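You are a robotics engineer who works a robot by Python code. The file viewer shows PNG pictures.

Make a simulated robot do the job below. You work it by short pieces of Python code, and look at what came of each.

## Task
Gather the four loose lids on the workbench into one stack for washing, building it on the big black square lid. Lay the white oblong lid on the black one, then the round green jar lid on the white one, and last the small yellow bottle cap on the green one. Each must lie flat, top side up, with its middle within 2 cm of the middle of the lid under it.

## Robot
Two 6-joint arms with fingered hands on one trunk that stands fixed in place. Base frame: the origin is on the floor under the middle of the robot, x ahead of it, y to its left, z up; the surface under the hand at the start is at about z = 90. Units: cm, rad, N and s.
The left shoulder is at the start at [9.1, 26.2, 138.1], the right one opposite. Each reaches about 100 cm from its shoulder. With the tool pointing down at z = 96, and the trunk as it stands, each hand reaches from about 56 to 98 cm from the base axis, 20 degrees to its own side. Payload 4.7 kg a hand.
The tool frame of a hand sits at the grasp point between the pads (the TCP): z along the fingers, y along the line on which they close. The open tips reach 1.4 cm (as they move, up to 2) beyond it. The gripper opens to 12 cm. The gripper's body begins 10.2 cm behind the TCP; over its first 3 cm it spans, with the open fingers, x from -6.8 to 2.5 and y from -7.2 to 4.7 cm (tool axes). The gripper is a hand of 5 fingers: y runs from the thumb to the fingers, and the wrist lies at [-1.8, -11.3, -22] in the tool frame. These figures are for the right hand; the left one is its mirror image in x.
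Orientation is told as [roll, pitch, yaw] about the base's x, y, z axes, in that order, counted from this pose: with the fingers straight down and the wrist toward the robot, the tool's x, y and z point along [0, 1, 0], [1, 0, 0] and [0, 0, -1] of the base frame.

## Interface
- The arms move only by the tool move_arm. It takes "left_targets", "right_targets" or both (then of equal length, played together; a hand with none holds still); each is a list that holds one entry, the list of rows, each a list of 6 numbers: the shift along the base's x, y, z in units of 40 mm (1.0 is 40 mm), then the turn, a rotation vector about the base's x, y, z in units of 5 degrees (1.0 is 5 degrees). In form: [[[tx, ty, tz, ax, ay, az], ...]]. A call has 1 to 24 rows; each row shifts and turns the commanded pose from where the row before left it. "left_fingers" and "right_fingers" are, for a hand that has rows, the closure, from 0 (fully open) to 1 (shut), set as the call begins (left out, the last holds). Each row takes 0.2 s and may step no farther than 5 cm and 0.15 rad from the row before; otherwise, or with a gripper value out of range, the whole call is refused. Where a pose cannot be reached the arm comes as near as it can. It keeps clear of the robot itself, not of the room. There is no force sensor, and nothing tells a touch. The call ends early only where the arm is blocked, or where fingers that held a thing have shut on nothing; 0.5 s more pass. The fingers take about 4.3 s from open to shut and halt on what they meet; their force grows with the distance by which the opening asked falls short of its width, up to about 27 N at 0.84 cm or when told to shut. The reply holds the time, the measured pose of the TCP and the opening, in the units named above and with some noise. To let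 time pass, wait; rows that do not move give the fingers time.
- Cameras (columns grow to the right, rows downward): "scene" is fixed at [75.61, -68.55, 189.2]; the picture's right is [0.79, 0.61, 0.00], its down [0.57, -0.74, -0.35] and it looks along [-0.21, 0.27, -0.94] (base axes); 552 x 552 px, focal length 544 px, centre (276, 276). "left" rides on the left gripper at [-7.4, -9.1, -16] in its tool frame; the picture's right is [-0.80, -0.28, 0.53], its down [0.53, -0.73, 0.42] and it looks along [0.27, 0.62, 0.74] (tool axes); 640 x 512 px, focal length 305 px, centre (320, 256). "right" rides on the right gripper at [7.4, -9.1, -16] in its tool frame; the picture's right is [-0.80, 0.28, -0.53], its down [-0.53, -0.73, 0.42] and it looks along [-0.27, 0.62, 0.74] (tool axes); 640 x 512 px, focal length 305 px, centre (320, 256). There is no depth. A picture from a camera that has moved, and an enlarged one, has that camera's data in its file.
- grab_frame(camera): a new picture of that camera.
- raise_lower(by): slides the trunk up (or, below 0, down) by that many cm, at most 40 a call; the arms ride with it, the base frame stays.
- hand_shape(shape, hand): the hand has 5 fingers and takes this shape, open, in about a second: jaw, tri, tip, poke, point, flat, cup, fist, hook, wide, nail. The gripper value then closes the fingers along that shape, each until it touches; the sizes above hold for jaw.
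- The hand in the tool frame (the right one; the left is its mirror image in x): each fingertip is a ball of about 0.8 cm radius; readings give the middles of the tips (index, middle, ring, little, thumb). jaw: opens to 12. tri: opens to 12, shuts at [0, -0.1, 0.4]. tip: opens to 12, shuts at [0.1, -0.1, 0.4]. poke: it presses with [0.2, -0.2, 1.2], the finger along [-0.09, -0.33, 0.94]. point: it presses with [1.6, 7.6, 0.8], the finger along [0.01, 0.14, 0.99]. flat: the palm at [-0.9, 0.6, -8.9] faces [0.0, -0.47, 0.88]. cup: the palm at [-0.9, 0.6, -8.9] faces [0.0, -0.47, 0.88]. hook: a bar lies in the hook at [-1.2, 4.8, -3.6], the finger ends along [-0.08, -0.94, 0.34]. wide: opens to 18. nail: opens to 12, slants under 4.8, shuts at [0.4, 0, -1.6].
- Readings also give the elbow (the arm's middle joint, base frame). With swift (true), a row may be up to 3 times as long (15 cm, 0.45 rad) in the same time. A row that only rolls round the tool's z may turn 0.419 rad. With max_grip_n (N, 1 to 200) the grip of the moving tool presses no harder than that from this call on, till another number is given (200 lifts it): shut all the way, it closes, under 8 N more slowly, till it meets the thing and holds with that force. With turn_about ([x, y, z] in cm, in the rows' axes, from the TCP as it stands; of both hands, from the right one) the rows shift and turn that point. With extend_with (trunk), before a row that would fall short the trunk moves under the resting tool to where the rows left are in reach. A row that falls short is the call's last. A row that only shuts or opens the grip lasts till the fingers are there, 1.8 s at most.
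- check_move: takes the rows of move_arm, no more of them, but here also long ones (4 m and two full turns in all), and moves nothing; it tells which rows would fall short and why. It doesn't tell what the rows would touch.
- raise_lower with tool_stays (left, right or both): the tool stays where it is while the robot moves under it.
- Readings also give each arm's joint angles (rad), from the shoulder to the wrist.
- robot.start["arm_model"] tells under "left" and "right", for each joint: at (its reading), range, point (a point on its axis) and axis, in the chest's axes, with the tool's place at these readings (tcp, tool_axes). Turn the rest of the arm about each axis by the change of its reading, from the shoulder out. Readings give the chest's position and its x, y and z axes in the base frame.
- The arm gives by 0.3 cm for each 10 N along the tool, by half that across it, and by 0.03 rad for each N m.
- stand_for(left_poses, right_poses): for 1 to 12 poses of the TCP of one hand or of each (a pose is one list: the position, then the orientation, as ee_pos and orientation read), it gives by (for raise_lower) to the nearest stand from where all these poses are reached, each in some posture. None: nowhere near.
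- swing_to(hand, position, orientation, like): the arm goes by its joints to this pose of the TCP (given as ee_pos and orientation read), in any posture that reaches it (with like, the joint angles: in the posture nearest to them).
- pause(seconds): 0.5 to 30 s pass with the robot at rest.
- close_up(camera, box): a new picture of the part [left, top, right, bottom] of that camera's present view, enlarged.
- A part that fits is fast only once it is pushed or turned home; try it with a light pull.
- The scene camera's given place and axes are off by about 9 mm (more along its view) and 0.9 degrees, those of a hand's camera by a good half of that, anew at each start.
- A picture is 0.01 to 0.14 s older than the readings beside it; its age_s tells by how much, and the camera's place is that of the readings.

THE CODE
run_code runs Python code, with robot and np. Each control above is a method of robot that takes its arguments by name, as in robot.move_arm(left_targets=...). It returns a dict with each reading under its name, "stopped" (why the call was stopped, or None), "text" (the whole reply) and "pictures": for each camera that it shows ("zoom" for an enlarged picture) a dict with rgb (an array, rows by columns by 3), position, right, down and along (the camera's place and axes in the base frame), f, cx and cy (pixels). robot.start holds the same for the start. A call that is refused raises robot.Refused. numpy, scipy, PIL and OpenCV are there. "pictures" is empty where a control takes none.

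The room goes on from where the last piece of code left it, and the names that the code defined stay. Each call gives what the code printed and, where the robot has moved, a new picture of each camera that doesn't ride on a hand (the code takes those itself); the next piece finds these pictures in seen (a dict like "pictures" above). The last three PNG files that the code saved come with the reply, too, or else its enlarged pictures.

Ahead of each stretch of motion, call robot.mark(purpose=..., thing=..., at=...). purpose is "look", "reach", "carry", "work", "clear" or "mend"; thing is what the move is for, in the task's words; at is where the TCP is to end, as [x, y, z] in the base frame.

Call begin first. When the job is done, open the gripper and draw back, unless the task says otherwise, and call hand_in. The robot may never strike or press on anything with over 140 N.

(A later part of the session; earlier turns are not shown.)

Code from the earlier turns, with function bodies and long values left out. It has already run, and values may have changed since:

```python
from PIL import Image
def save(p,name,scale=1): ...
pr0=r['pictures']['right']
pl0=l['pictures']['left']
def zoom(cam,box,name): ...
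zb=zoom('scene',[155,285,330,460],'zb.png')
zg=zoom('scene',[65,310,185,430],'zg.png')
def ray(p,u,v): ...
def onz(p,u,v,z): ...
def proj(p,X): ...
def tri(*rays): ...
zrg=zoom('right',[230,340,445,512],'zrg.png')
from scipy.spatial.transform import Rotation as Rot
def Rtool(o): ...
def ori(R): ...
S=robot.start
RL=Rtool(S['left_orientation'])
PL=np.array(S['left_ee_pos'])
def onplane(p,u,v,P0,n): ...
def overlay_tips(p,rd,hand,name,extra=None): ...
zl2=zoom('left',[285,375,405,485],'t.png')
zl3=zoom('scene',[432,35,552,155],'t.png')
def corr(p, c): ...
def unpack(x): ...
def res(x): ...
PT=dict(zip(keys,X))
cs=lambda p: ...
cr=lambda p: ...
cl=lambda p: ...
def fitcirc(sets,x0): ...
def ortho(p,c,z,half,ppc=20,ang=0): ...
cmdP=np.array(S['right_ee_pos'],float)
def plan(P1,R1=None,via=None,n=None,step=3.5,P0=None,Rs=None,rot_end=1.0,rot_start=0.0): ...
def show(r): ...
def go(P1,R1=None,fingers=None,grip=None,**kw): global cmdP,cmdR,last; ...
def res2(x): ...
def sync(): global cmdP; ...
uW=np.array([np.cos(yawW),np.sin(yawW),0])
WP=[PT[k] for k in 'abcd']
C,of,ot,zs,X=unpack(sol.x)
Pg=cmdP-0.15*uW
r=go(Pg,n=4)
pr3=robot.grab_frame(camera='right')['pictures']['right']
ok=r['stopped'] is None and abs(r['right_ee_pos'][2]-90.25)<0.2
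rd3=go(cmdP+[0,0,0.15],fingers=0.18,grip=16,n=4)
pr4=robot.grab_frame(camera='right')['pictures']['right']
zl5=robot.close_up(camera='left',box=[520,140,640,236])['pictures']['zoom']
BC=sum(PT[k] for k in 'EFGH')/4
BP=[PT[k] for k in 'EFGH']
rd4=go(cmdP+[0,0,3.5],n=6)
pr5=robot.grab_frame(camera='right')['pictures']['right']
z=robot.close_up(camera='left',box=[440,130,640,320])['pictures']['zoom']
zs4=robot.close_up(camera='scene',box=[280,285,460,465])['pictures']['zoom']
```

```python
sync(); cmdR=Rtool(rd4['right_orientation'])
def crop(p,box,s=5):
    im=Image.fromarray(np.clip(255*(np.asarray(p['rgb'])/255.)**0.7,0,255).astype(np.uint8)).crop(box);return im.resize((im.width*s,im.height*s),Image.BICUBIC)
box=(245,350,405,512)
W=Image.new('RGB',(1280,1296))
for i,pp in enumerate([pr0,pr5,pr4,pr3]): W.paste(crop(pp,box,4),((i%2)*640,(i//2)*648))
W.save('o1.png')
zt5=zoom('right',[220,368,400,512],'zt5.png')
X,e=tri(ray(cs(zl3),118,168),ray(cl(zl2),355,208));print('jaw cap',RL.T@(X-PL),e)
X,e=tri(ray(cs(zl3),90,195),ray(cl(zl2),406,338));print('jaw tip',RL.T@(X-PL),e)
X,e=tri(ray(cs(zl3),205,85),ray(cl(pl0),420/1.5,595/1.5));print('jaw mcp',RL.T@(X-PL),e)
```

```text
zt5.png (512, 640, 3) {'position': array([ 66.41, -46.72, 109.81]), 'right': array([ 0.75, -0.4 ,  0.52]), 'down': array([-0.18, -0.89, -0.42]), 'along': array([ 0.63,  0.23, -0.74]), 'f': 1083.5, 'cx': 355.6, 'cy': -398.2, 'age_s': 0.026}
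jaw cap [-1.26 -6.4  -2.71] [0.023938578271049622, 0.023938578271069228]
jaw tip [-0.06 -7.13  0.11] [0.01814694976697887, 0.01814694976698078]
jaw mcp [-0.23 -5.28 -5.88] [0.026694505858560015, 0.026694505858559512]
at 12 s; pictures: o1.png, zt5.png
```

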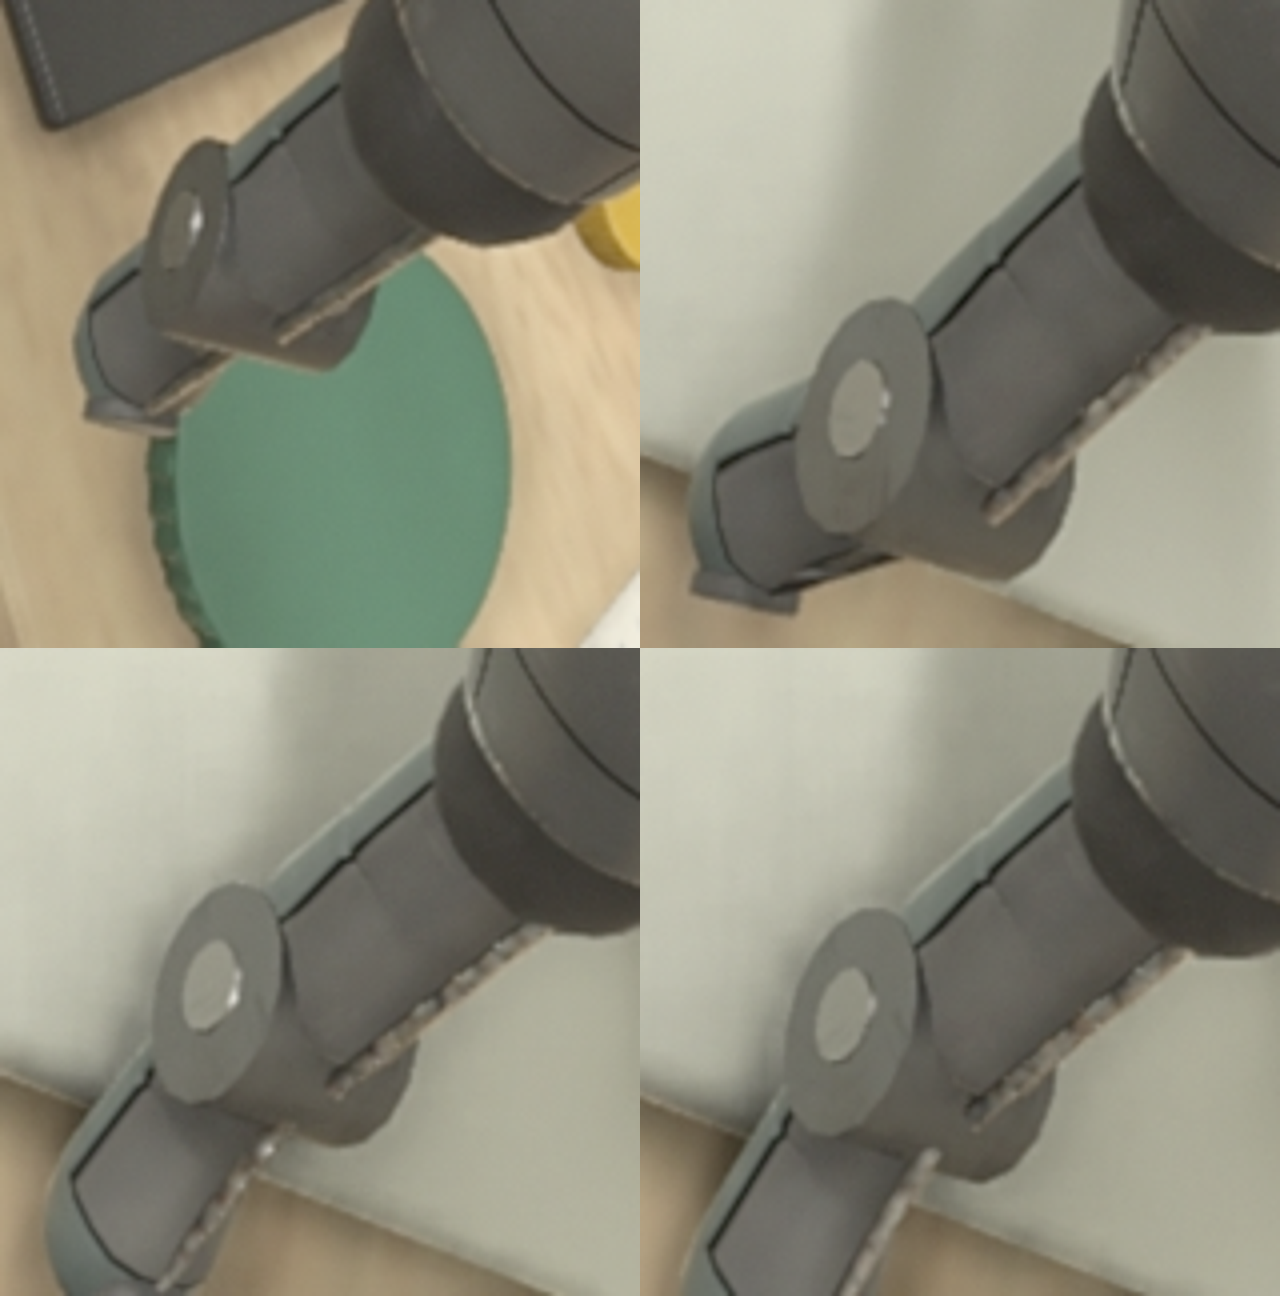

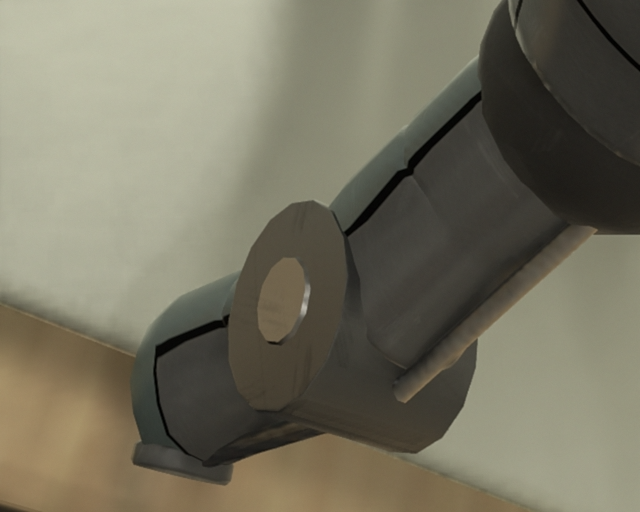

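```python
for nm,pp,rd,cap,tip in [('jaw',pr0,S,(180,230),(135,355)),('15',pr5,rd4,(860-640,408),(755-640,510)),('grip',pr4,rd3,(212,987-648),(115,1228-648)),('17',pr3,None,(845-640,1014-648),(750-640,1300-648))]:
    if rd is None: R_=Rtool([0.005,0.001,0.749]);P_=np.array([78.13,-46.1,90.0]);tt=[-0.01,-9.6,-1.57]
    else: R_=Rtool(rd['right_orientation']);P_=np.array(rd['right_ee_pos']);tt=rd['right_fingertips'][4]
    c=R_.T@(onplane(cr(pp),245+cap[0]/4,350+cap[1]/4,P_+R_[:,0]*1.26,R_[:,0])-P_)
    t=R_.T@(onplane(cr(pp),245+tip[0]/4,350+tip[1]/4,P_,R_[:,0])-P_)
    print(nm,c,t,tt,'slant',np.degrees(np.arctan2(c[1]-t[1],t[2]-c[2])),np.hypot(*(c-t)[1:]))
# lid now
b_=onz(cs(zs4),369,72,91.3);c_=onz(cs(zs4),454,498,91.3);d_=onz(cs(zs4),162,530,91.3);print(b_,c_,d_)
for nm,pp,u,v,z in [('white',pr5,0,365,90.7),('white',zt5,0,303,90.7),('white',zt5,552,511,90.7),('black',pr5,0,448,90.8),('black',pr5,231,511,90.8),('white far',pr5,199,157,91.3),('white far',pr5,388,283,91.3)]:
    print(nm,cmdR.T@(onz(cr(pp),u,v,z)-cmdP))
zz=zoom('scene',[300,415,360,475],'zz.png')
zz2=zoom('left',[548,265,598,305],'zz2.png')
```

```text
jaw [ 1.26 -6.37 -2.81] [ 0.   -7.23  0.09] [0.03, -6.82, 0.3] slant 16.564914822729246 3.0174762901246135
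15 [ 1.26 -7.91 -4.79] [ 0.   -8.7  -0.72] [0.02, -8.53, -0.73] slant 10.99819111731607 4.148738762039859
grip [ 1.26 -7.27 -3.99] [-0.   -9.23 -0.93] [0.06, -9.15, -1.07] slant 32.57219435727007 3.6308943168678844
17 [ 1.26 -7.56 -3.88] [ 0.   -9.88 -1.18] [-0.01, -9.6, -1.57] slant 40.66315874035396 3.5667983087966517
[ 75.24 -31.88  91.3 ] [ 92.27 -49.8   91.3 ] [ 80.41 -60.9   91.3 ]
white [12.27 -8.44  3.1 ]
white [ 1.6  -8.45  3.07]
white [-9.15 -8.28  3.04]
black [ 10.11 -10.94   3.  ]
black [ -0.06 -10.45   2.97]
white far [12.24  7.65  2.47]
white far [-6.58  7.84  2.41]
zz.png (552, 552, 3) {'position': array([ 75.61, -68.55, 189.2 ]), 'right': array([0.79, 0.61, 0.  ]), 'down': array([ 0.57, -0.74, -0.35]), 'along': array([-0.21,  0.27, -0.94]), 'f': 5003.2, 'cx': -220.8, 'cy': -1278.8, 'age_s': 0.089}
zz2.png (512, 640, 3) {'position': array([ 61.01, -19.37, 141.86]), 'right': array([-0.28, -0.8 , -0.53]), 'down': array([-0.73,  0.53, -0.42]), 'along': array([ 0.62,  0.27, -0.74]), 'f': 3900.7, 'cx': -2918.4, 'cy': -115.2, 'age_s': 0.034}
at 12 s; pictures: zz.png, zz2.png
```

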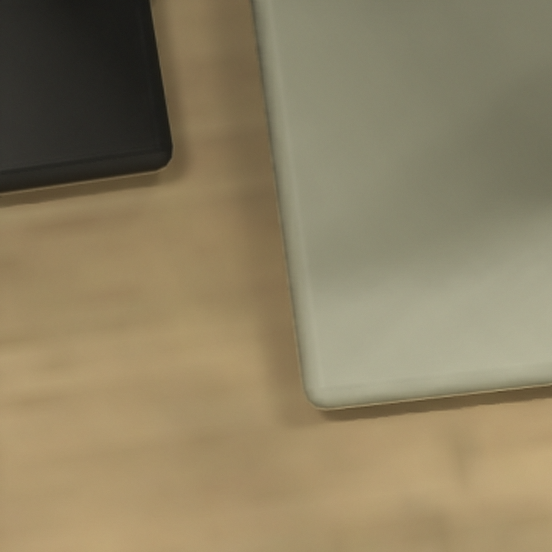

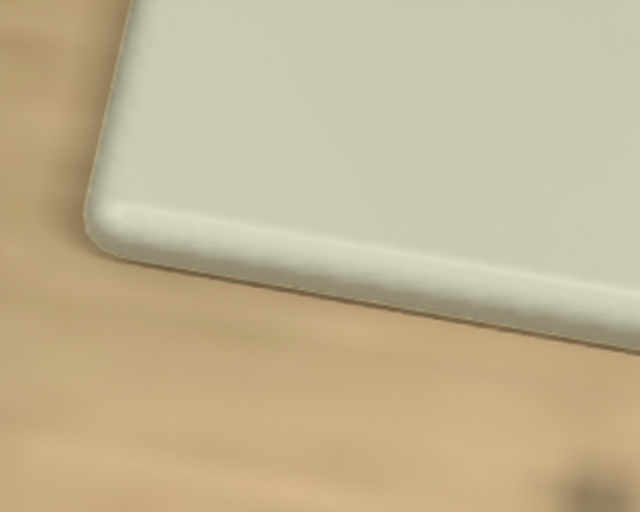

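```python
Pref=cmdP.copy()
P1=Pref+0.15*uW;P1[2]=89.95
P2=P1+1.0*uW
robot.mark(purpose='mend',thing='white oblong lid',at=[float(v) for v in P2])
rows=plan(P1,n=6)+plan(P2,n=3,P0=P1)
last=robot.move_arm(right_targets=[rows],right_fingers=0.04);cmdP=P2;show(last);rd5=last
pr6=robot.grab_frame(camera='right')['pictures']['right'];overlay_tips(cr(pr6),rd5,'right','o1.png',[WP])
zs5=robot.close_up(camera='scene',box=[280,285,460,465])['pictures']['zoom'];save(zs5,'o2.png')
zl6=robot.close_up(camera='left',box=[520,140,640,236])['pictures']['zoom'];overlay_tips(cl(zl6),rd5,'right','o3.png',[WP])
```

```text
t 14.6
stopped None
right_ee_pos [78.95, -45.15, 89.86]
right_orientation [0.004, 0.003, 0.746]
right_grip_width 17.24
right_shape wide
right_fingertips [[0.59, 9.46, -1.5], [-1.29, 9.4, -1.47], [-3.38, 9.53, -1.9], [-5.43, 9.07, -4.33], [-0.01, -9.56, -1.7]]
right_joint angles [0.78, 0.576, 0.0, 0.719, 1.038, -1.23, -1.056]
right_elbow [39.74, -45.48, 114.83]
chest position [0.72, -0.34, 136.61]
tips base [[85.5, -38.3, 91.33], [86.74, -39.72, 91.3], [88.25, -41.17, 91.72], [89.32, -42.99, 94.14], [71.94, -51.65, 91.59]]
cmd [ 78.82 -45.25  89.95] [0.003, 0.002, 0.746] err [ 0.13  0.1  -0.09]
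at 15 s; pictures: scene, o1.png, o2.png, o3.png
```

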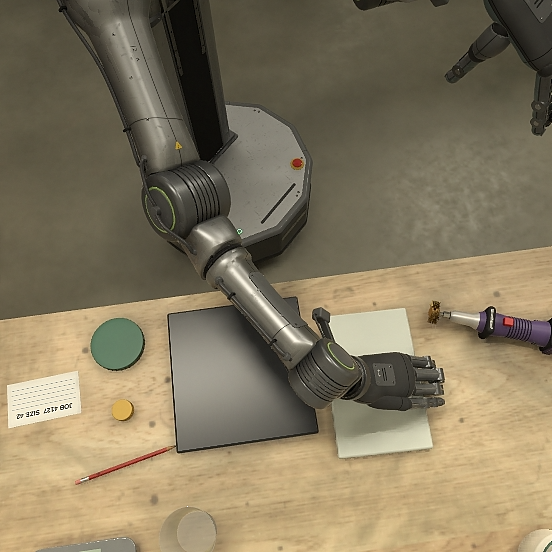

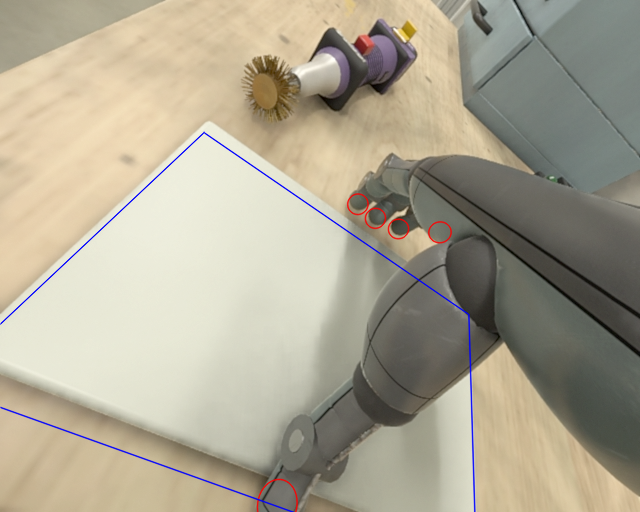

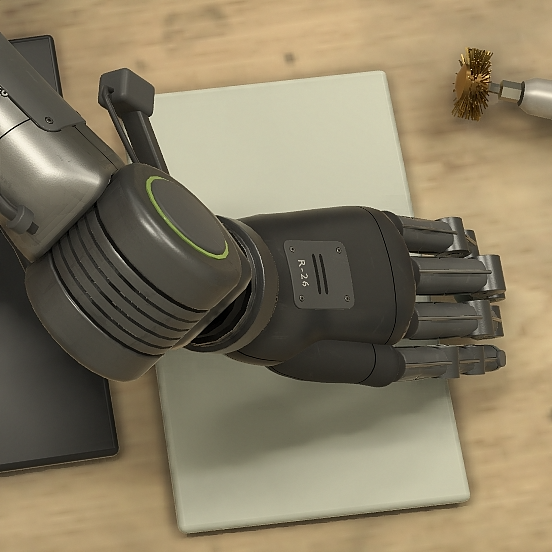

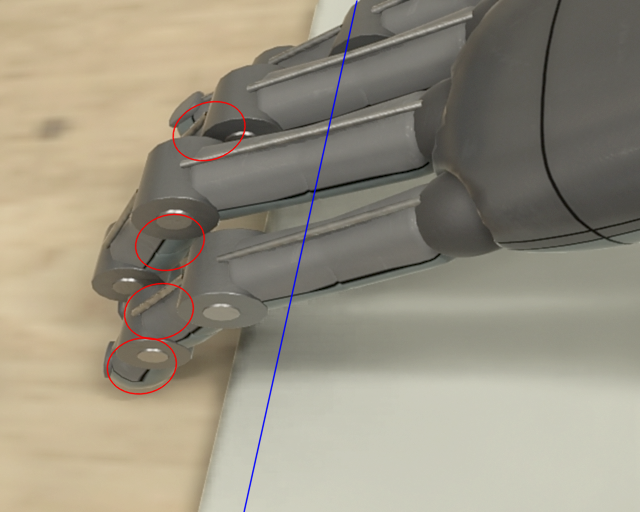

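```python
def tipsb(r):
    R=Rtool(r['right_orientation']);P=np.array(r['right_ee_pos']);return np.array([P+R@np.array(t) for t in r['right_fingertips']])
sh1=(onz(cl(zl6),198,511,91)-onz(cl(zl5),235,511,91))@uW
sh2=(onz(cs(zs5),384,70,91.3)-b_)@uW; sh3=(onz(cs(zs5),470,496,91.3)-c_)@uW
print(sh1,sh2,sh3)
u_contact=tipsb(rd3)[:2].mean(0)@uW+np.mean([sh1,sh2,sh3])
Rg2=Rtool([0,0,0.748]); Rg2=Rot.from_rotvec(Rg2[:,0]*np.radians(3.0)).as_matrix()@Rg2
f_=Rg2@np.array([-0.35,9.43,-1.48]); t_=Rg2@np.array([0,-8.35,-0.58]); print(f_,t_)
sync(); cmdR=Rtool(rd5['right_orientation'])
P3=cmdP+uW*(u_contact+0.12-(cmdP+f_)@uW); P3[2]=91.1-f_[2]
print(P3,(P3-cmdP)@uW,P3+t_)
assert f_[2]<1.2
robot.mark(purpose='mend',thing='white oblong lid',at=[float(v) for v in P3])
rd6=go(P3,Rg2,n=4)
pr7=robot.grab_frame(camera='right')['pictures']['right'];overlay_tips(cr(pr7),rd6,'right','o1.png')
zl7=robot.close_up(camera='left',box=[520,140,640,236])['pictures']['zoom'];overlay_tips(cl(zl7),rd6,'right','o3.png')
print(tipsb(rd6)@uW-u_contact)
```

```text
0.8289085796481485 0.9204904579060083 0.8963004670830674
[7.2  6.2  0.98] [-6.09 -5.65  1.02]
[ 78.03 -46.01  90.12] -1.2629992059793174 [ 71.94 -51.66  91.13]
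t 16.3
stopped None
right_ee_pos [78.07, -46.11, 90.07]
right_orientation [-0.006, 0.052, 0.751]
right_grip_width 17.25
right_shape wide
right_fingertips [[0.59, 9.46, -1.5], [-1.29, 9.4, -1.47], [-3.38, 9.53, -1.9], [-5.43, 9.07, -4.33], [-0.12, -9.57, -1.54]]
right_joint angles [0.766, 0.585, 0.0, 0.77, 0.988, -1.271, -1.016]
right_elbow [39.23, -46.22, 114.5]
chest position [0.74, -0.34, 136.61]
tips base [[84.62, -39.17, 91.07], [85.86, -40.59, 91.06], [87.4, -42.01, 91.49], [88.54, -43.72, 93.96], [71.22, -52.66, 92.11]]
cmd [ 78.03 -46.01  90.12] [-0.0, 0.052, 0.748] err [ 0.04 -0.1  -0.05]
[  0.12   0.05   0.2   -0.13 -18.89]
at 16 s; pictures: scene, o1.png, o3.png
```

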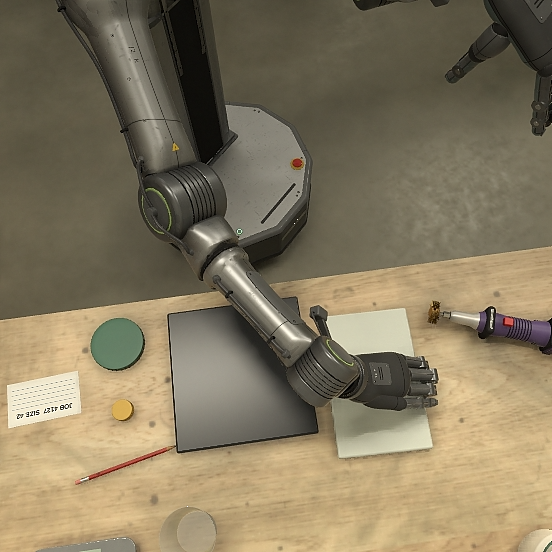

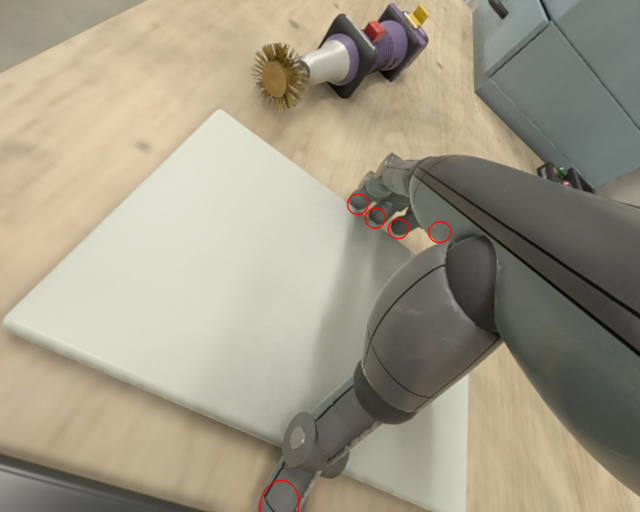

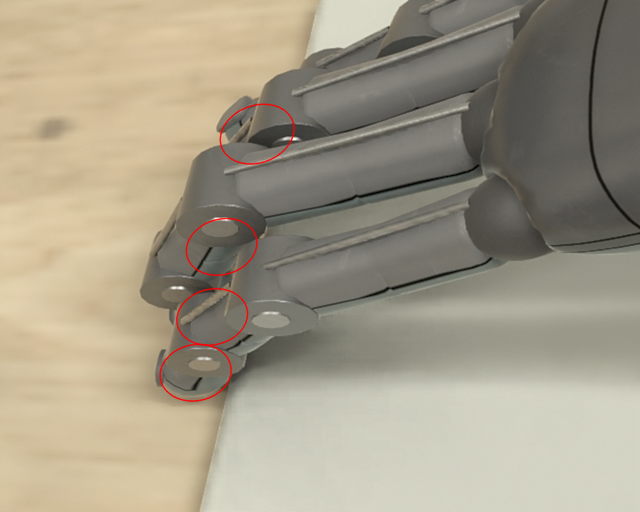

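```python
rd7=go(cmdP,fingers=0.26,grip=20,n=1)
pr8=robot.grab_frame(camera='right')['pictures']['right'];overlay_tips(cr(pr8),rd7,'right','o1.png')
z=robot.close_up(camera='right',box=[220,368,400,512])['pictures']['zoom'];save(z,'o2.png')
zl8=robot.close_up(camera='left',box=[520,140,640,236])['pictures']['zoom'];overlay_tips(cl(zl8),rd7,'right','o3.png')
print(tipsb(rd7)@uW-u_contact)
```

```text
t 17.8
stopped None
right_ee_pos [78.0, -45.95, 90.7]
right_orientation [-0.01, 0.043, 0.751]
right_grip_width 15.41
right_shape wide
right_fingertips [[0.7, 8.62, -0.78], [-1.27, 8.62, -0.62], [-3.31, 8.53, -0.89], [-5.16, 7.62, -2.97], [0.12, -8.79, -0.66]]
right_joint angles [0.766, 0.586, 0.0, 0.777, 0.998, -1.269, -1.018]
right_elbow [39.23, -46.38, 114.61]
chest position [0.53, -0.28, 136.6]
tips base [[83.84, -39.53, 91.1], [85.18, -40.98, 90.96], [86.51, -42.52, 91.26], [87.16, -44.42, 93.39], [71.51, -51.83, 91.74]]
cmd [ 78.03 -46.01  90.12] [-0.0, 0.052, 0.748] err [-0.03  0.06  0.58]
[ -0.7   -0.71  -0.79  -1.61 -18.1 ]
at 18 s; pictures: scene, o1.png, o2.png, o3.png
```

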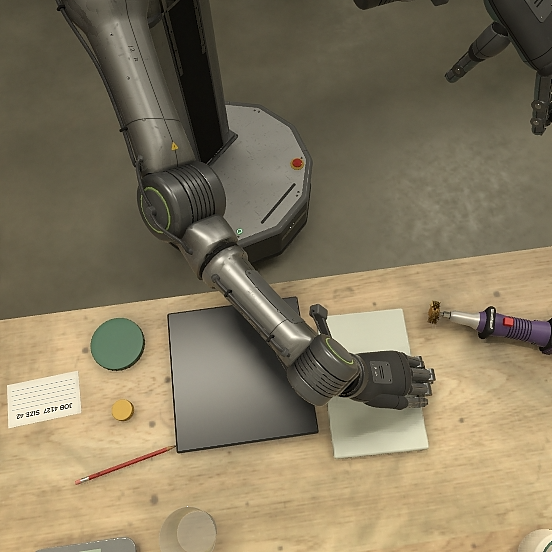

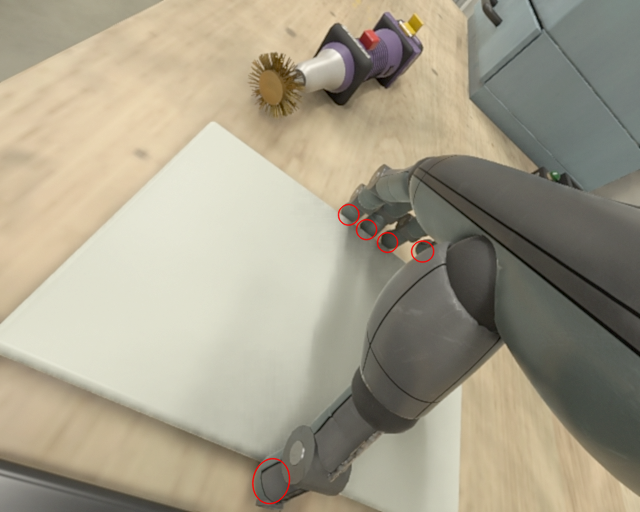

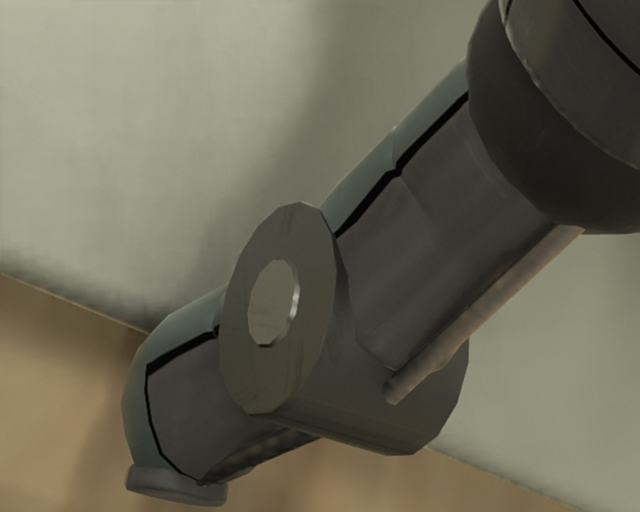

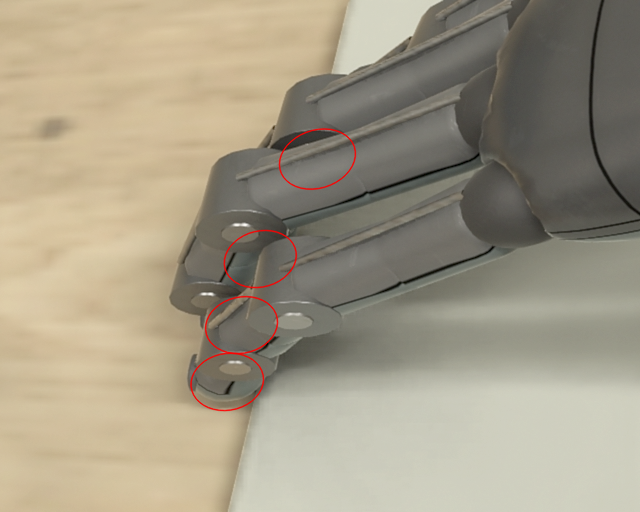

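```python
Rg3=Rtool([0,0,0.748]); Rg3=Rot.from_rotvec(Rg3[:,0]*np.radians(-0.3)).as_matrix()@Rg3
P4=cmdP.copy();P4[2]=90.28
robot.mark(purpose='mend',thing='white oblong lid',at=[float(v) for v in P4])
rows=[[0.0]*6]+plan(P4,Rg3,n=4)
last=robot.move_arm(right_targets=[rows],max_grip_n=4);cmdP=P4;cmdR=Rg3;show(last);rd8=last
pr9=robot.grab_frame(camera='right')['pictures']['right'];overlay_tips(cr(pr9),rd8,'right','o1.png')
z=robot.close_up(camera='right',box=[220,368,400,512])['pictures']['zoom'];save(z,'o2.png')
print(tipsb(rd8)@uW-u_contact)
```

```text
t 19.1
stopped None
right_ee_pos [77.82, -46.04, 90.88]
right_orientation [-0.008, 0.017, 0.75]
right_grip_width 15.26
right_shape wide
right_fingertips [[0.7, 8.62, -0.78], [-1.28, 8.59, -0.48], [-3.31, 8.53, -0.89], [-5.07, 7.52, -2.81], [0.12, -8.79, -0.66]]
right_joint angles [0.749, 0.597, 0.0, 0.799, 1.031, -1.262, -1.018]
right_elbow [38.7, -46.62, 114.32]
chest position [0.54, -0.3, 136.6]
tips base [[83.65, -39.64, 91.51], [84.98, -41.11, 91.22], [86.32, -42.63, 91.65], [86.8, -44.57, 93.6], [71.31, -51.93, 91.69]]
cmd [ 78.03 -46.01  90.28] [0.0, -0.005, 0.748] err [-0.21 -0.03  0.6 ]
[ -0.91  -0.95  -1.01  -1.99 -18.32]
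at 19 s; pictures: scene, o1.png, o2.png
```

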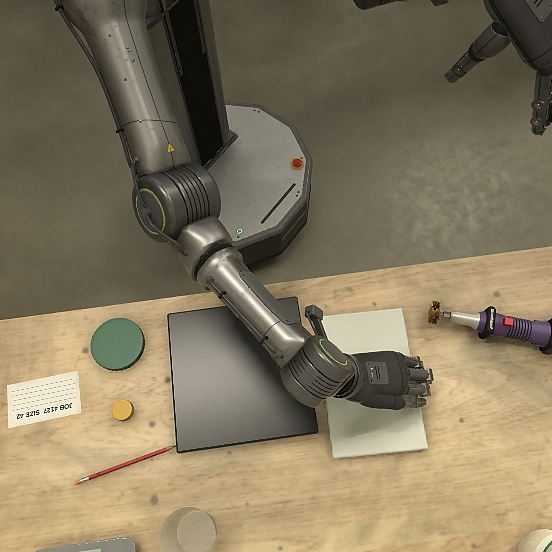

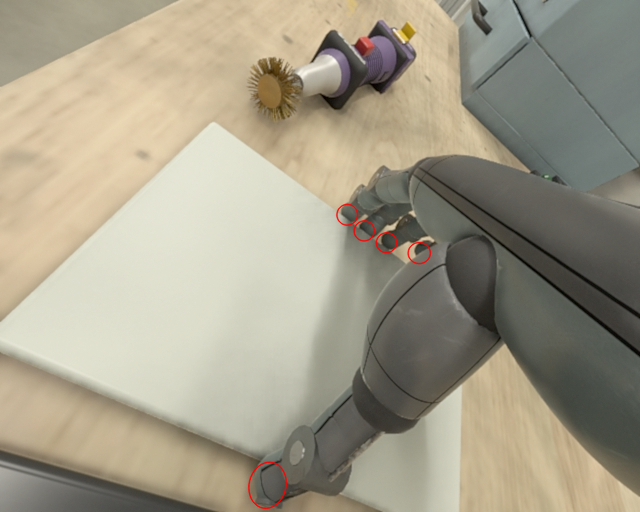

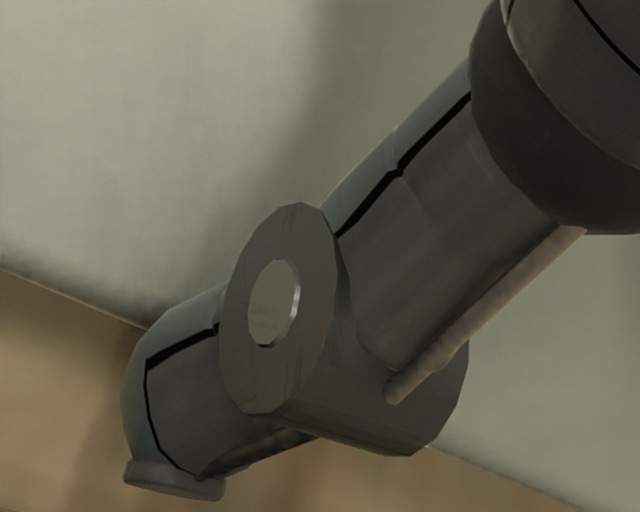

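```python
rd9=go(cmdP,fingers=0.111,grip=20,n=1)
pr10=robot.grab_frame(camera='right')['pictures']['right'];overlay_tips(cr(pr10),rd9,'right','o1.png')
z=robot.close_up(camera='right',box=[220,368,400,512])['pictures']['zoom'];save(z,'o2.png')
zl9=robot.close_up(camera='left',box=[520,140,640,236])['pictures']['zoom'];overlay_tips(cl(zl9),rd9,'right','o3.png')
print(tipsb(rd9)@uW-u_contact)
```

```text
t 20.6
stopped None
right_ee_pos [77.82, -46.09, 90.44]
right_orientation [-0.006, -0.005, 0.749]
right_grip_width 16.08
right_shape wide
right_fingertips [[0.72, 8.99, -1.03], [-1.32, 8.98, -0.86], [-3.45, 8.88, -1.19], [-5.15, 7.87, -3.09], [0.08, -9.15, -1.01]]
right_joint angles [0.737, 0.597, 0.0, 0.805, 1.052, -1.246, -1.025]
right_elbow [38.29, -46.74, 114.24]
chest position [0.69, -0.3, 136.57]
tips base [[83.91, -39.44, 91.51], [85.29, -40.94, 91.35], [86.66, -42.57, 91.7], [87.07, -44.5, 93.6], [71.06, -52.26, 91.4]]
cmd [ 78.03 -46.01  90.28] [0.0, -0.005, 0.748] err [-0.21 -0.08  0.16]
[ -0.59  -0.61  -0.71  -1.74 -18.73]
at 21 s; pictures: scene, o1.png, o2.png, o3.png
```

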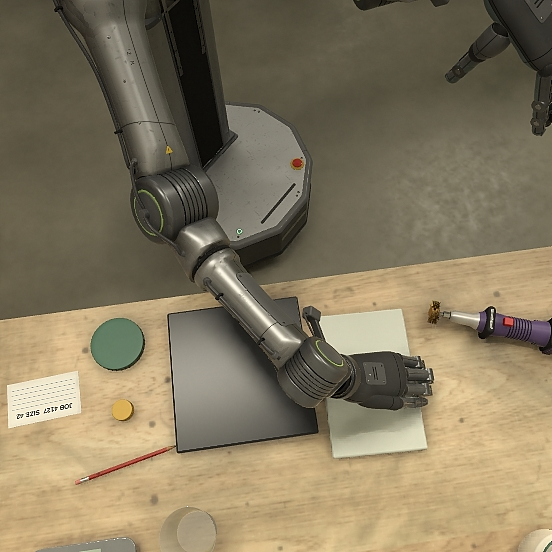

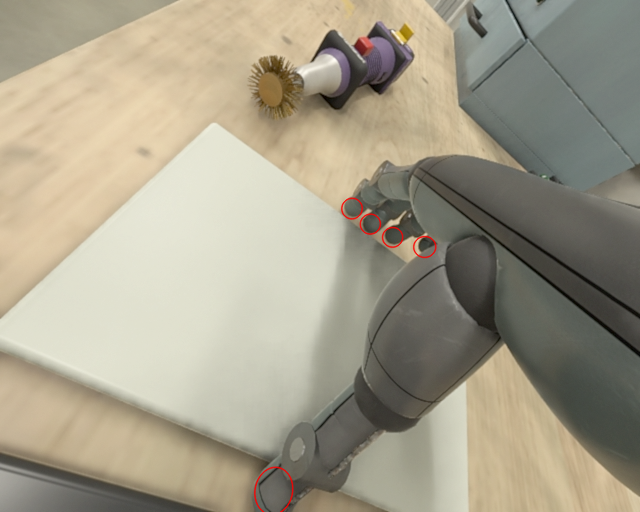

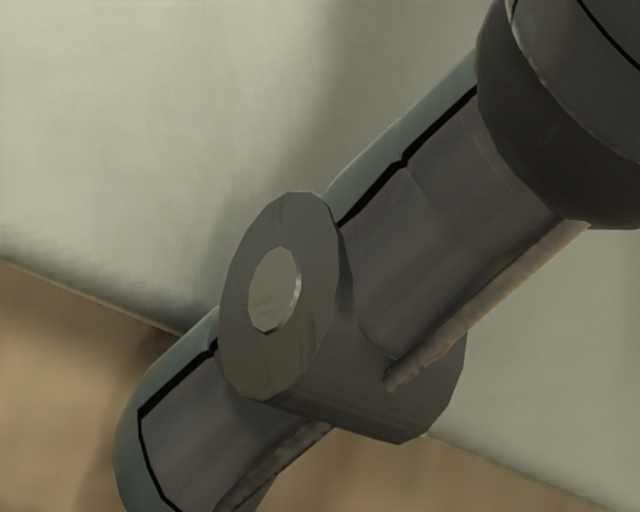

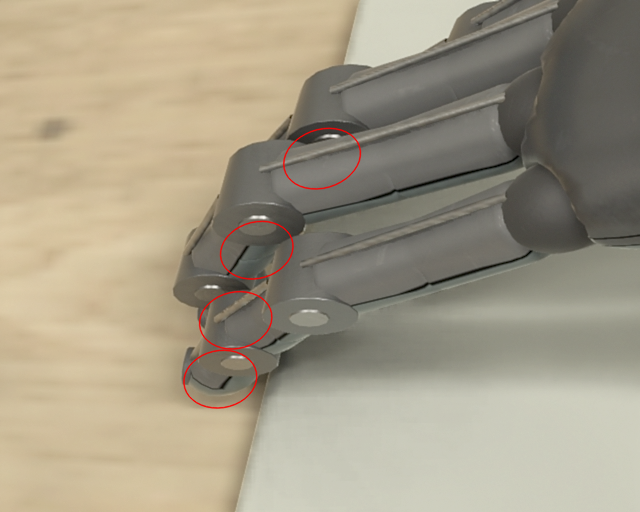

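```python
Rg4=Rot.from_rotvec(cmdR[:,0]*np.radians(0.5)).as_matrix()@cmdR
r=go(cmdP-0.1*uW+[0,0,-0.12],Rg4,n=1)
print(tipsb(r)@uW-u_contact)
rd10=go(cmdP,fingers=0.22,grip=24,n=1)
pr11=robot.grab_frame(camera='right')['pictures']['right'];overlay_tips(cr(pr11),rd10,'right','o1.png')
z=robot.close_up(camera='right',box=[220,368,400,512])['pictures']['zoom'];save(z,'o2.png')
zl10=robot.close_up(camera='left',box=[520,140,640,236])['pictures']['zoom'];overlay_tips(cl(zl10),rd10,'right','o3.png')
print(tipsb(rd10)@uW-u_contact)
```

```text
t 21.3
stopped None
right_ee_pos [77.71, -46.11, 90.13]
right_orientation [0.0, 0.009, 0.748]
right_grip_width 16.06
right_shape wide
right_fingertips [[0.72, 8.99, -1.03], [-1.32, 8.98, -0.86], [-3.45, 8.88, -1.19], [-5.15, 7.87, -3.09], [0.05, -9.07, -0.97]]
right_joint angles [0.74, 0.595, 0.0, 0.794, 1.045, -1.25, -1.026]
right_elbow [38.32, -46.85, 114.27]
chest position [0.69, -0.29, 136.57]
tips base [[83.82, -39.46, 91.08], [85.2, -40.96, 90.91], [86.57, -42.59, 91.24], [87.0, -44.51, 93.15], [71.03, -52.24, 91.18]]
cmd [ 77.95 -46.08  90.16] [-0.0, 0.003, 0.748] err [-0.24 -0.03 -0.03]
[ -0.67  -0.69  -0.8   -1.8  -18.73]
t 22.7
stopped None
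right_ee_pos [77.71, -46.15, 90.26]
right_orientation [-0.003, 0.009, 0.752]
right_grip_width 15.7
right_shape wide
right_fingertips [[0.7, 8.58, -0.82], [-1.26, 8.66, -0.6], [-3.28, 8.56, -1.04], [-5.2, 7.7, -2.96], [0.13, -8.85, -0.83]]
right_joint angles [0.745, 0.595, 0.0, 0.791, 1.04, -1.255, -1.026]
right_elbow [38.61, -46.53, 114.12]
chest position [0.64, -0.28, 136.57]
tips base [[83.5, -39.77, 91.0], [84.9, -41.15, 90.79], [86.21, -42.69, 91.23], [86.9, -44.66, 93.17], [71.16, -52.09, 91.17]]
cmd [ 77.95 -46.08  90.16] [-0.0, 0.003, 0.748] err [-0.24 -0.07  0.1 ]
[ -1.11  -1.03  -1.13  -1.97 -18.54]
at 23 s; pictures: scene, o1.png, o2.png, o3.png
```

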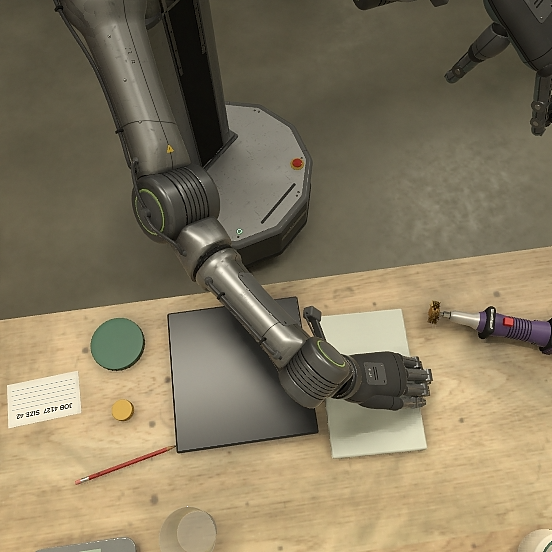

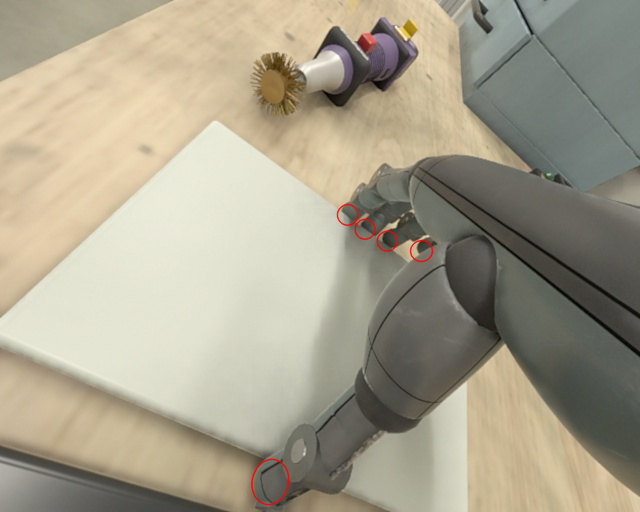

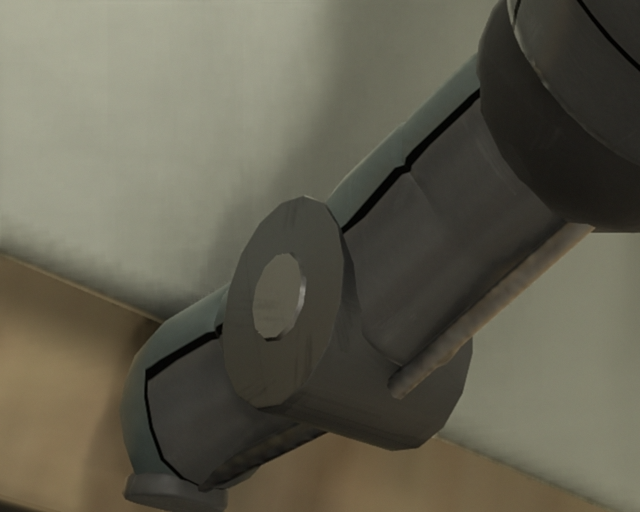

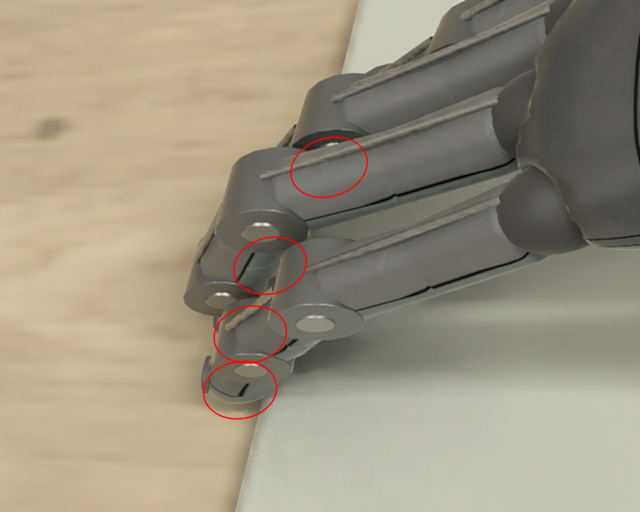

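```python
robot.mark(purpose='carry',thing='white oblong lid',at=[float(BC[0]),float(BC[1]),91.3])
zs6=robot.close_up(camera='scene',box=[280,285,460,465])['pictures']['zoom']
rd11=go(cmdP+[0,0,2.7],n=6)
pr12=robot.grab_frame(camera='right')['pictures']['right'];overlay_tips(cr(pr12),rd11,'right','o1.png')
zl11=robot.close_up(camera='left',box=[440,130,640,320])['pictures']['zoom'];save(zl11,'o2.png')
zs7=robot.close_up(camera='scene',box=[280,285,460,465])['pictures']['zoom']
Image.fromarray(np.hstack([zs6['rgb'],zs7['rgb']]).astype(np.uint8)).save('o3.png')
```

```text
t 24.2
stopped None
right_ee_pos [77.94, -45.97, 92.93]
right_orientation [-0.003, 0.004, 0.747]
right_grip_width 15.65
right_shape wide
right_fingertips [[0.7, 8.58, -0.82], [-1.25, 8.56, -0.7], [-3.28, 8.56, -1.04], [-5.2, 7.7, -2.96], [0.13, -8.85, -0.83]]
right_joint angles [0.74, 0.616, 0.0, 0.869, 1.045, -1.299, -0.969]
right_elbow [38.34, -47.55, 114.66]
chest position [0.71, -0.31, 136.57]
tips base [[83.76, -39.62, 93.71], [85.07, -41.07, 93.6], [86.45, -42.56, 93.95], [87.13, -44.54, 95.87], [71.36, -51.88, 93.79]]
cmd [ 77.95 -46.08  92.86] [-0.0, 0.003, 0.748] err [-0.01  0.11  0.07]
at 24 s; pictures: scene, o1.png, o2.png, o3.png
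```

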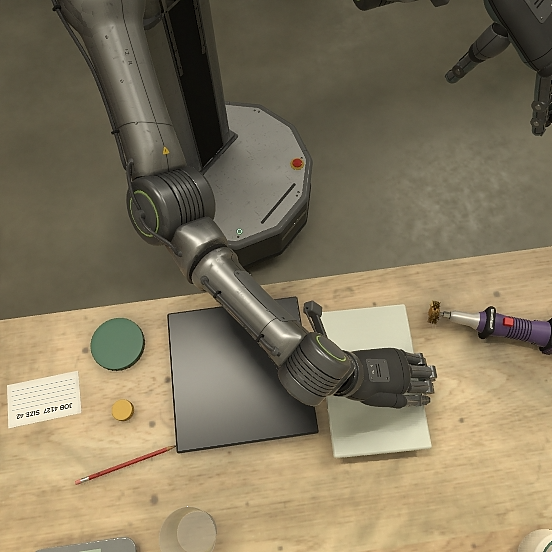

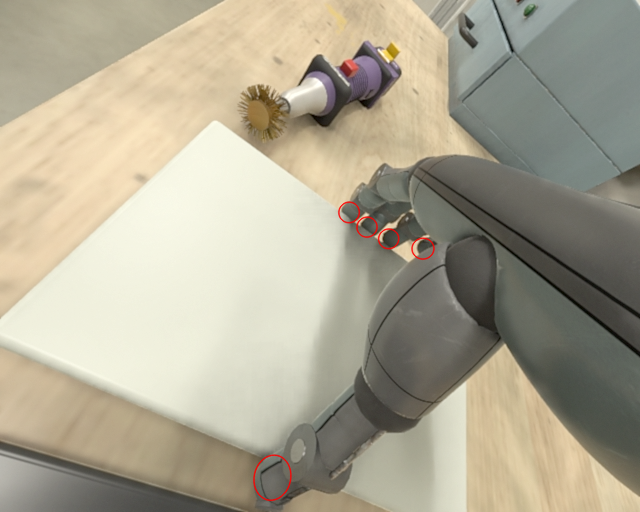

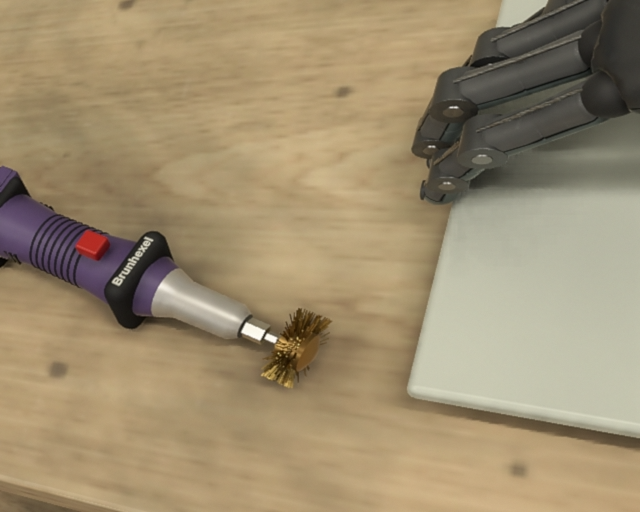

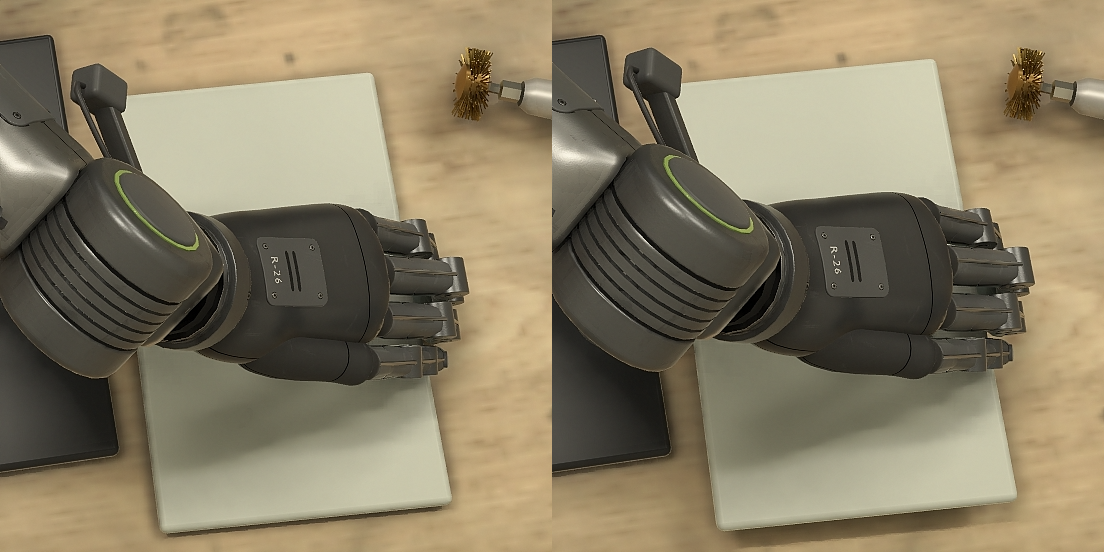

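```python
b_=onz(cs(zs6),371,72,91.3);c_=onz(cs(zs6),451,498,91.3);d_=onz(cs(zs6),159,528,91.3)
wc=(b_+d_)/2; yw=np.mean([np.arctan2(*(c_-d_)[1::-1]),np.arctan2(*(c_-b_)[1::-1])+np.pi/2])
off=wc-np.array(rd10['right_ee_pos']);off[2]=0
dyaw=np.radians(44.6)-yw; Rz=Rot.from_rotvec([0,0,dyaw]).as_matrix()
Pp=BC-Rz@off;Pp[2]=91.12
print(wc,np.degrees(yw),off,Pp)
sync()
robot.mark(purpose='carry',thing='white oblong lid',at=[float(v) for v in Pp])
rd12=go(Pp,Rz@cmdR,via=[[Pp[0],Pp[1],93.0],[Pp[0],Pp[1],93.0],[Pp[0],Pp[1],92.8]],n=16)
pr13=robot.grab_frame(camera='right')['pictures']['right'];overlay_tips(cr(pr13),rd12,'right','o1.png')
zs8=robot.close_up(camera='scene',box=[155,285,330,460])['pictures']['zoom'];overlay_tips(cs(zs8),rd12,'right','o2.png',[BP])
```

```text
[ 77.78 -46.36  91.3 ] 42.81330048525623 [ 0.07 -0.21  0.  ] [ 58.61 -58.53  91.12]
t 27.8
stopped None
right_ee_pos [58.4, -58.7, 91.54]
right_orientation [-0.001, 0.01, 0.783]
right_grip_width 15.65
right_shape wide
right_fingertips [[0.7, 8.58, -0.82], [-1.36, 8.62, -0.74], [-3.34, 8.72, -1.13], [-5.2, 7.7, -2.96], [0.13, -8.85, -0.83]]
right_joint angles [0.257, 0.935, 0.0, 1.307, 1.424, -1.274, -0.977]
right_elbow [19.59, -60.53, 113.25]
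chest position [0.49, -0.34, 136.68]
tips base [[63.99, -52.15, 92.27], [65.47, -53.58, 92.2], [66.94, -54.91, 92.59], [67.54, -56.93, 94.43], [52.04, -64.84, 92.46]]
cmd [ 58.61 -58.53  91.12] [0.0, 0.003, 0.779] err [-0.21 -0.17  0.42]
at 28 s; pictures: scene, o1.png, o2.png
```

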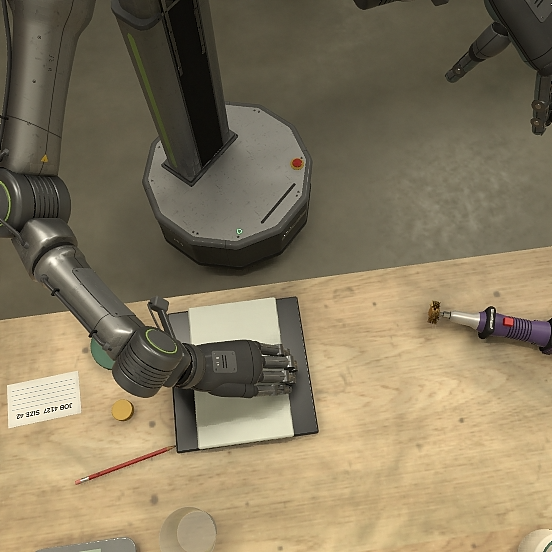

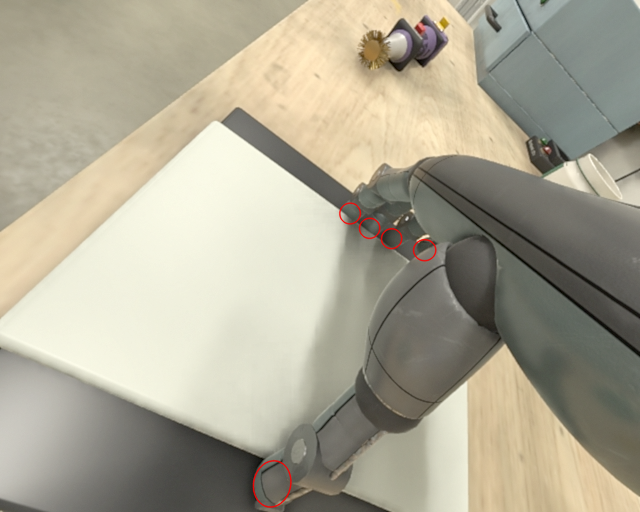

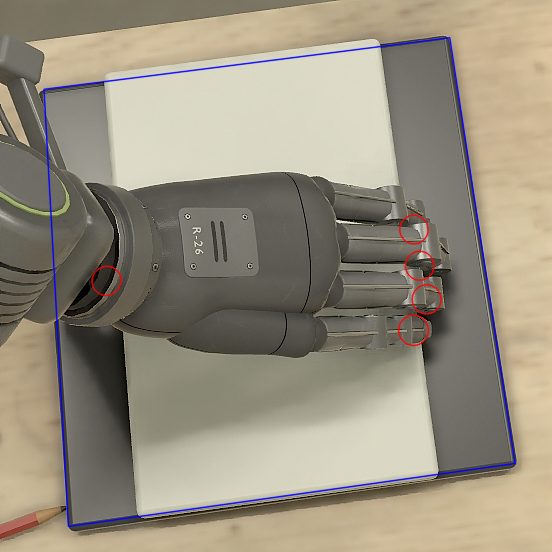

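```python
G,e=fitcirc([(cs(zg),[(119,165),(250,37),(358,140),(228,271),(152,80),(328,70),(325,228),(150,241)]),(cr(zrg),[(426,375),(362,220),(386,510),(177,380),(204,505),(408,285)])],[38,-68,91.5,4.7]);print('green',G,e)
Pup=cmdP+[0,0,4.0]
Pq=np.array([G[0],G[1],96.0])+0.2*cmdR[:,0]
ck=robot.check_move(right_targets=[[list(np.r_[(Pup-cmdP)/4,0,0,0]),list(np.r_[(Pq-Pup)/4,0,0,0]),[0,0,-1.1,0,0,0],[9/4,-8.2/4,0,0,0,0]]])['text'];print(ck)
robot.mark(purpose='clear',thing='white oblong lid',at=[float(v) for v in Pup])
last=robot.move_arm(right_targets=[[[0.0]*6]+plan(Pup,n=4)],right_fingers=0.02);cmdP=Pup;show(last)
if ck.startswith('every row') and last['right_grip_width']>17 and not last['stopped']:
    robot.mark(purpose='reach',thing='round green jar lid',at=[float(Pq[0]),float(Pq[1]),91.8])
    sync()
    rd13=go(Pq,via=[[48,-63.5,98.0]],fingers=0.34,n=10)
    pr14=robot.grab_frame(camera='right')['pictures']['right']
    circ=lambda c:[np.array([c[0]+c[3]*np.cos(t),c[1]+c[3]*np.sin(t),c[2]]) for t in np.linspace(0,2*np.pi,48)]
    overlay_tips(cr(pr14),rd13,'right','o1.png',[circ(G)])
    zs9=robot.close_up(camera='scene',box=[155,285,330,460])['pictures']['zoom'];overlay_tips(cs(zs9),rd13,'right','o2.png',[BP])
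    zs10=robot.close_up(camera='scene',box=[50,285,190,425])['pictures']['zoom'];overlay_tips(cs(zs10),rd13,'right','o3.png',[circ(G)])
```

```text
green [ 37.71 -68.43  91.54   4.76] 0.11457493393376339
every row is in reach
right fingertips at the last pose, as now bent (base frame): [[52.1, -70.0, 92.4], [53.6, -71.4, 92.3], [55.0, -72.8, 92.6], [55.6, -74.8, 94.6], [40.2, -82.7, 92.4]]
t 31.0
stopped None
right_ee_pos [58.52, -58.64, 95.07]
right_orientation [-0.001, 0.001, 0.782]
right_grip_width 17.69
right_shape wide
right_fingertips [[0.73, 9.73, -1.73], [-1.38, 9.69, -1.68], [-3.18, 9.7, -2.14], [-5.41, 9.1, -4.31], [0.06, -9.8, -1.79]]
right_joint angles [0.258, 0.991, 0.0, 1.367, 1.466, -1.292, -0.918]
right_elbow [19.04, -61.8, 115.15]
chest position [0.45, -0.49, 136.51]
tips base [[64.91, -51.26, 96.79], [66.37, -52.79, 96.74], [67.64, -54.06, 97.2], [68.79, -56.06, 99.38], [51.52, -65.5, 96.87]]
cmd [ 58.61 -58.53  95.12] [0.0, 0.003, 0.779] err [-0.09 -0.11 -0.05]
t 33.6
stopped None
right_ee_pos [37.54, -68.23, 96.06]
right_orientation [-0.001, 0.001, 0.782]
right_grip_width 12.05
right_shape wide
right_fingertips [[0.72, 6.76, 0.37], [-1.28, 6.78, 0.41], [-3.18, 6.87, 0.1], [-5.11, 6.57, -2.17], [0.01, -6.83, 0.28]]
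right_joint angles [-0.431, 1.447, 0.0, 1.539, 2.178, -0.873, -1.332]
right_elbow [1.7, -68.98, 131.69]
chest position [0.49, -0.48, 136.56]
tips base [[41.83, -62.96, 95.68], [43.25, -64.36, 95.64], [44.66, -65.65, 95.96], [45.8, -67.22, 98.23], [32.69, -73.04, 95.79]]
cmd [ 37.57 -68.29  96.  ] [0.0, 0.003, 0.779] err [-0.03  0.06  0.06]
at 34 s; pictures: scene, o1.png, o2.png, o3.png
```

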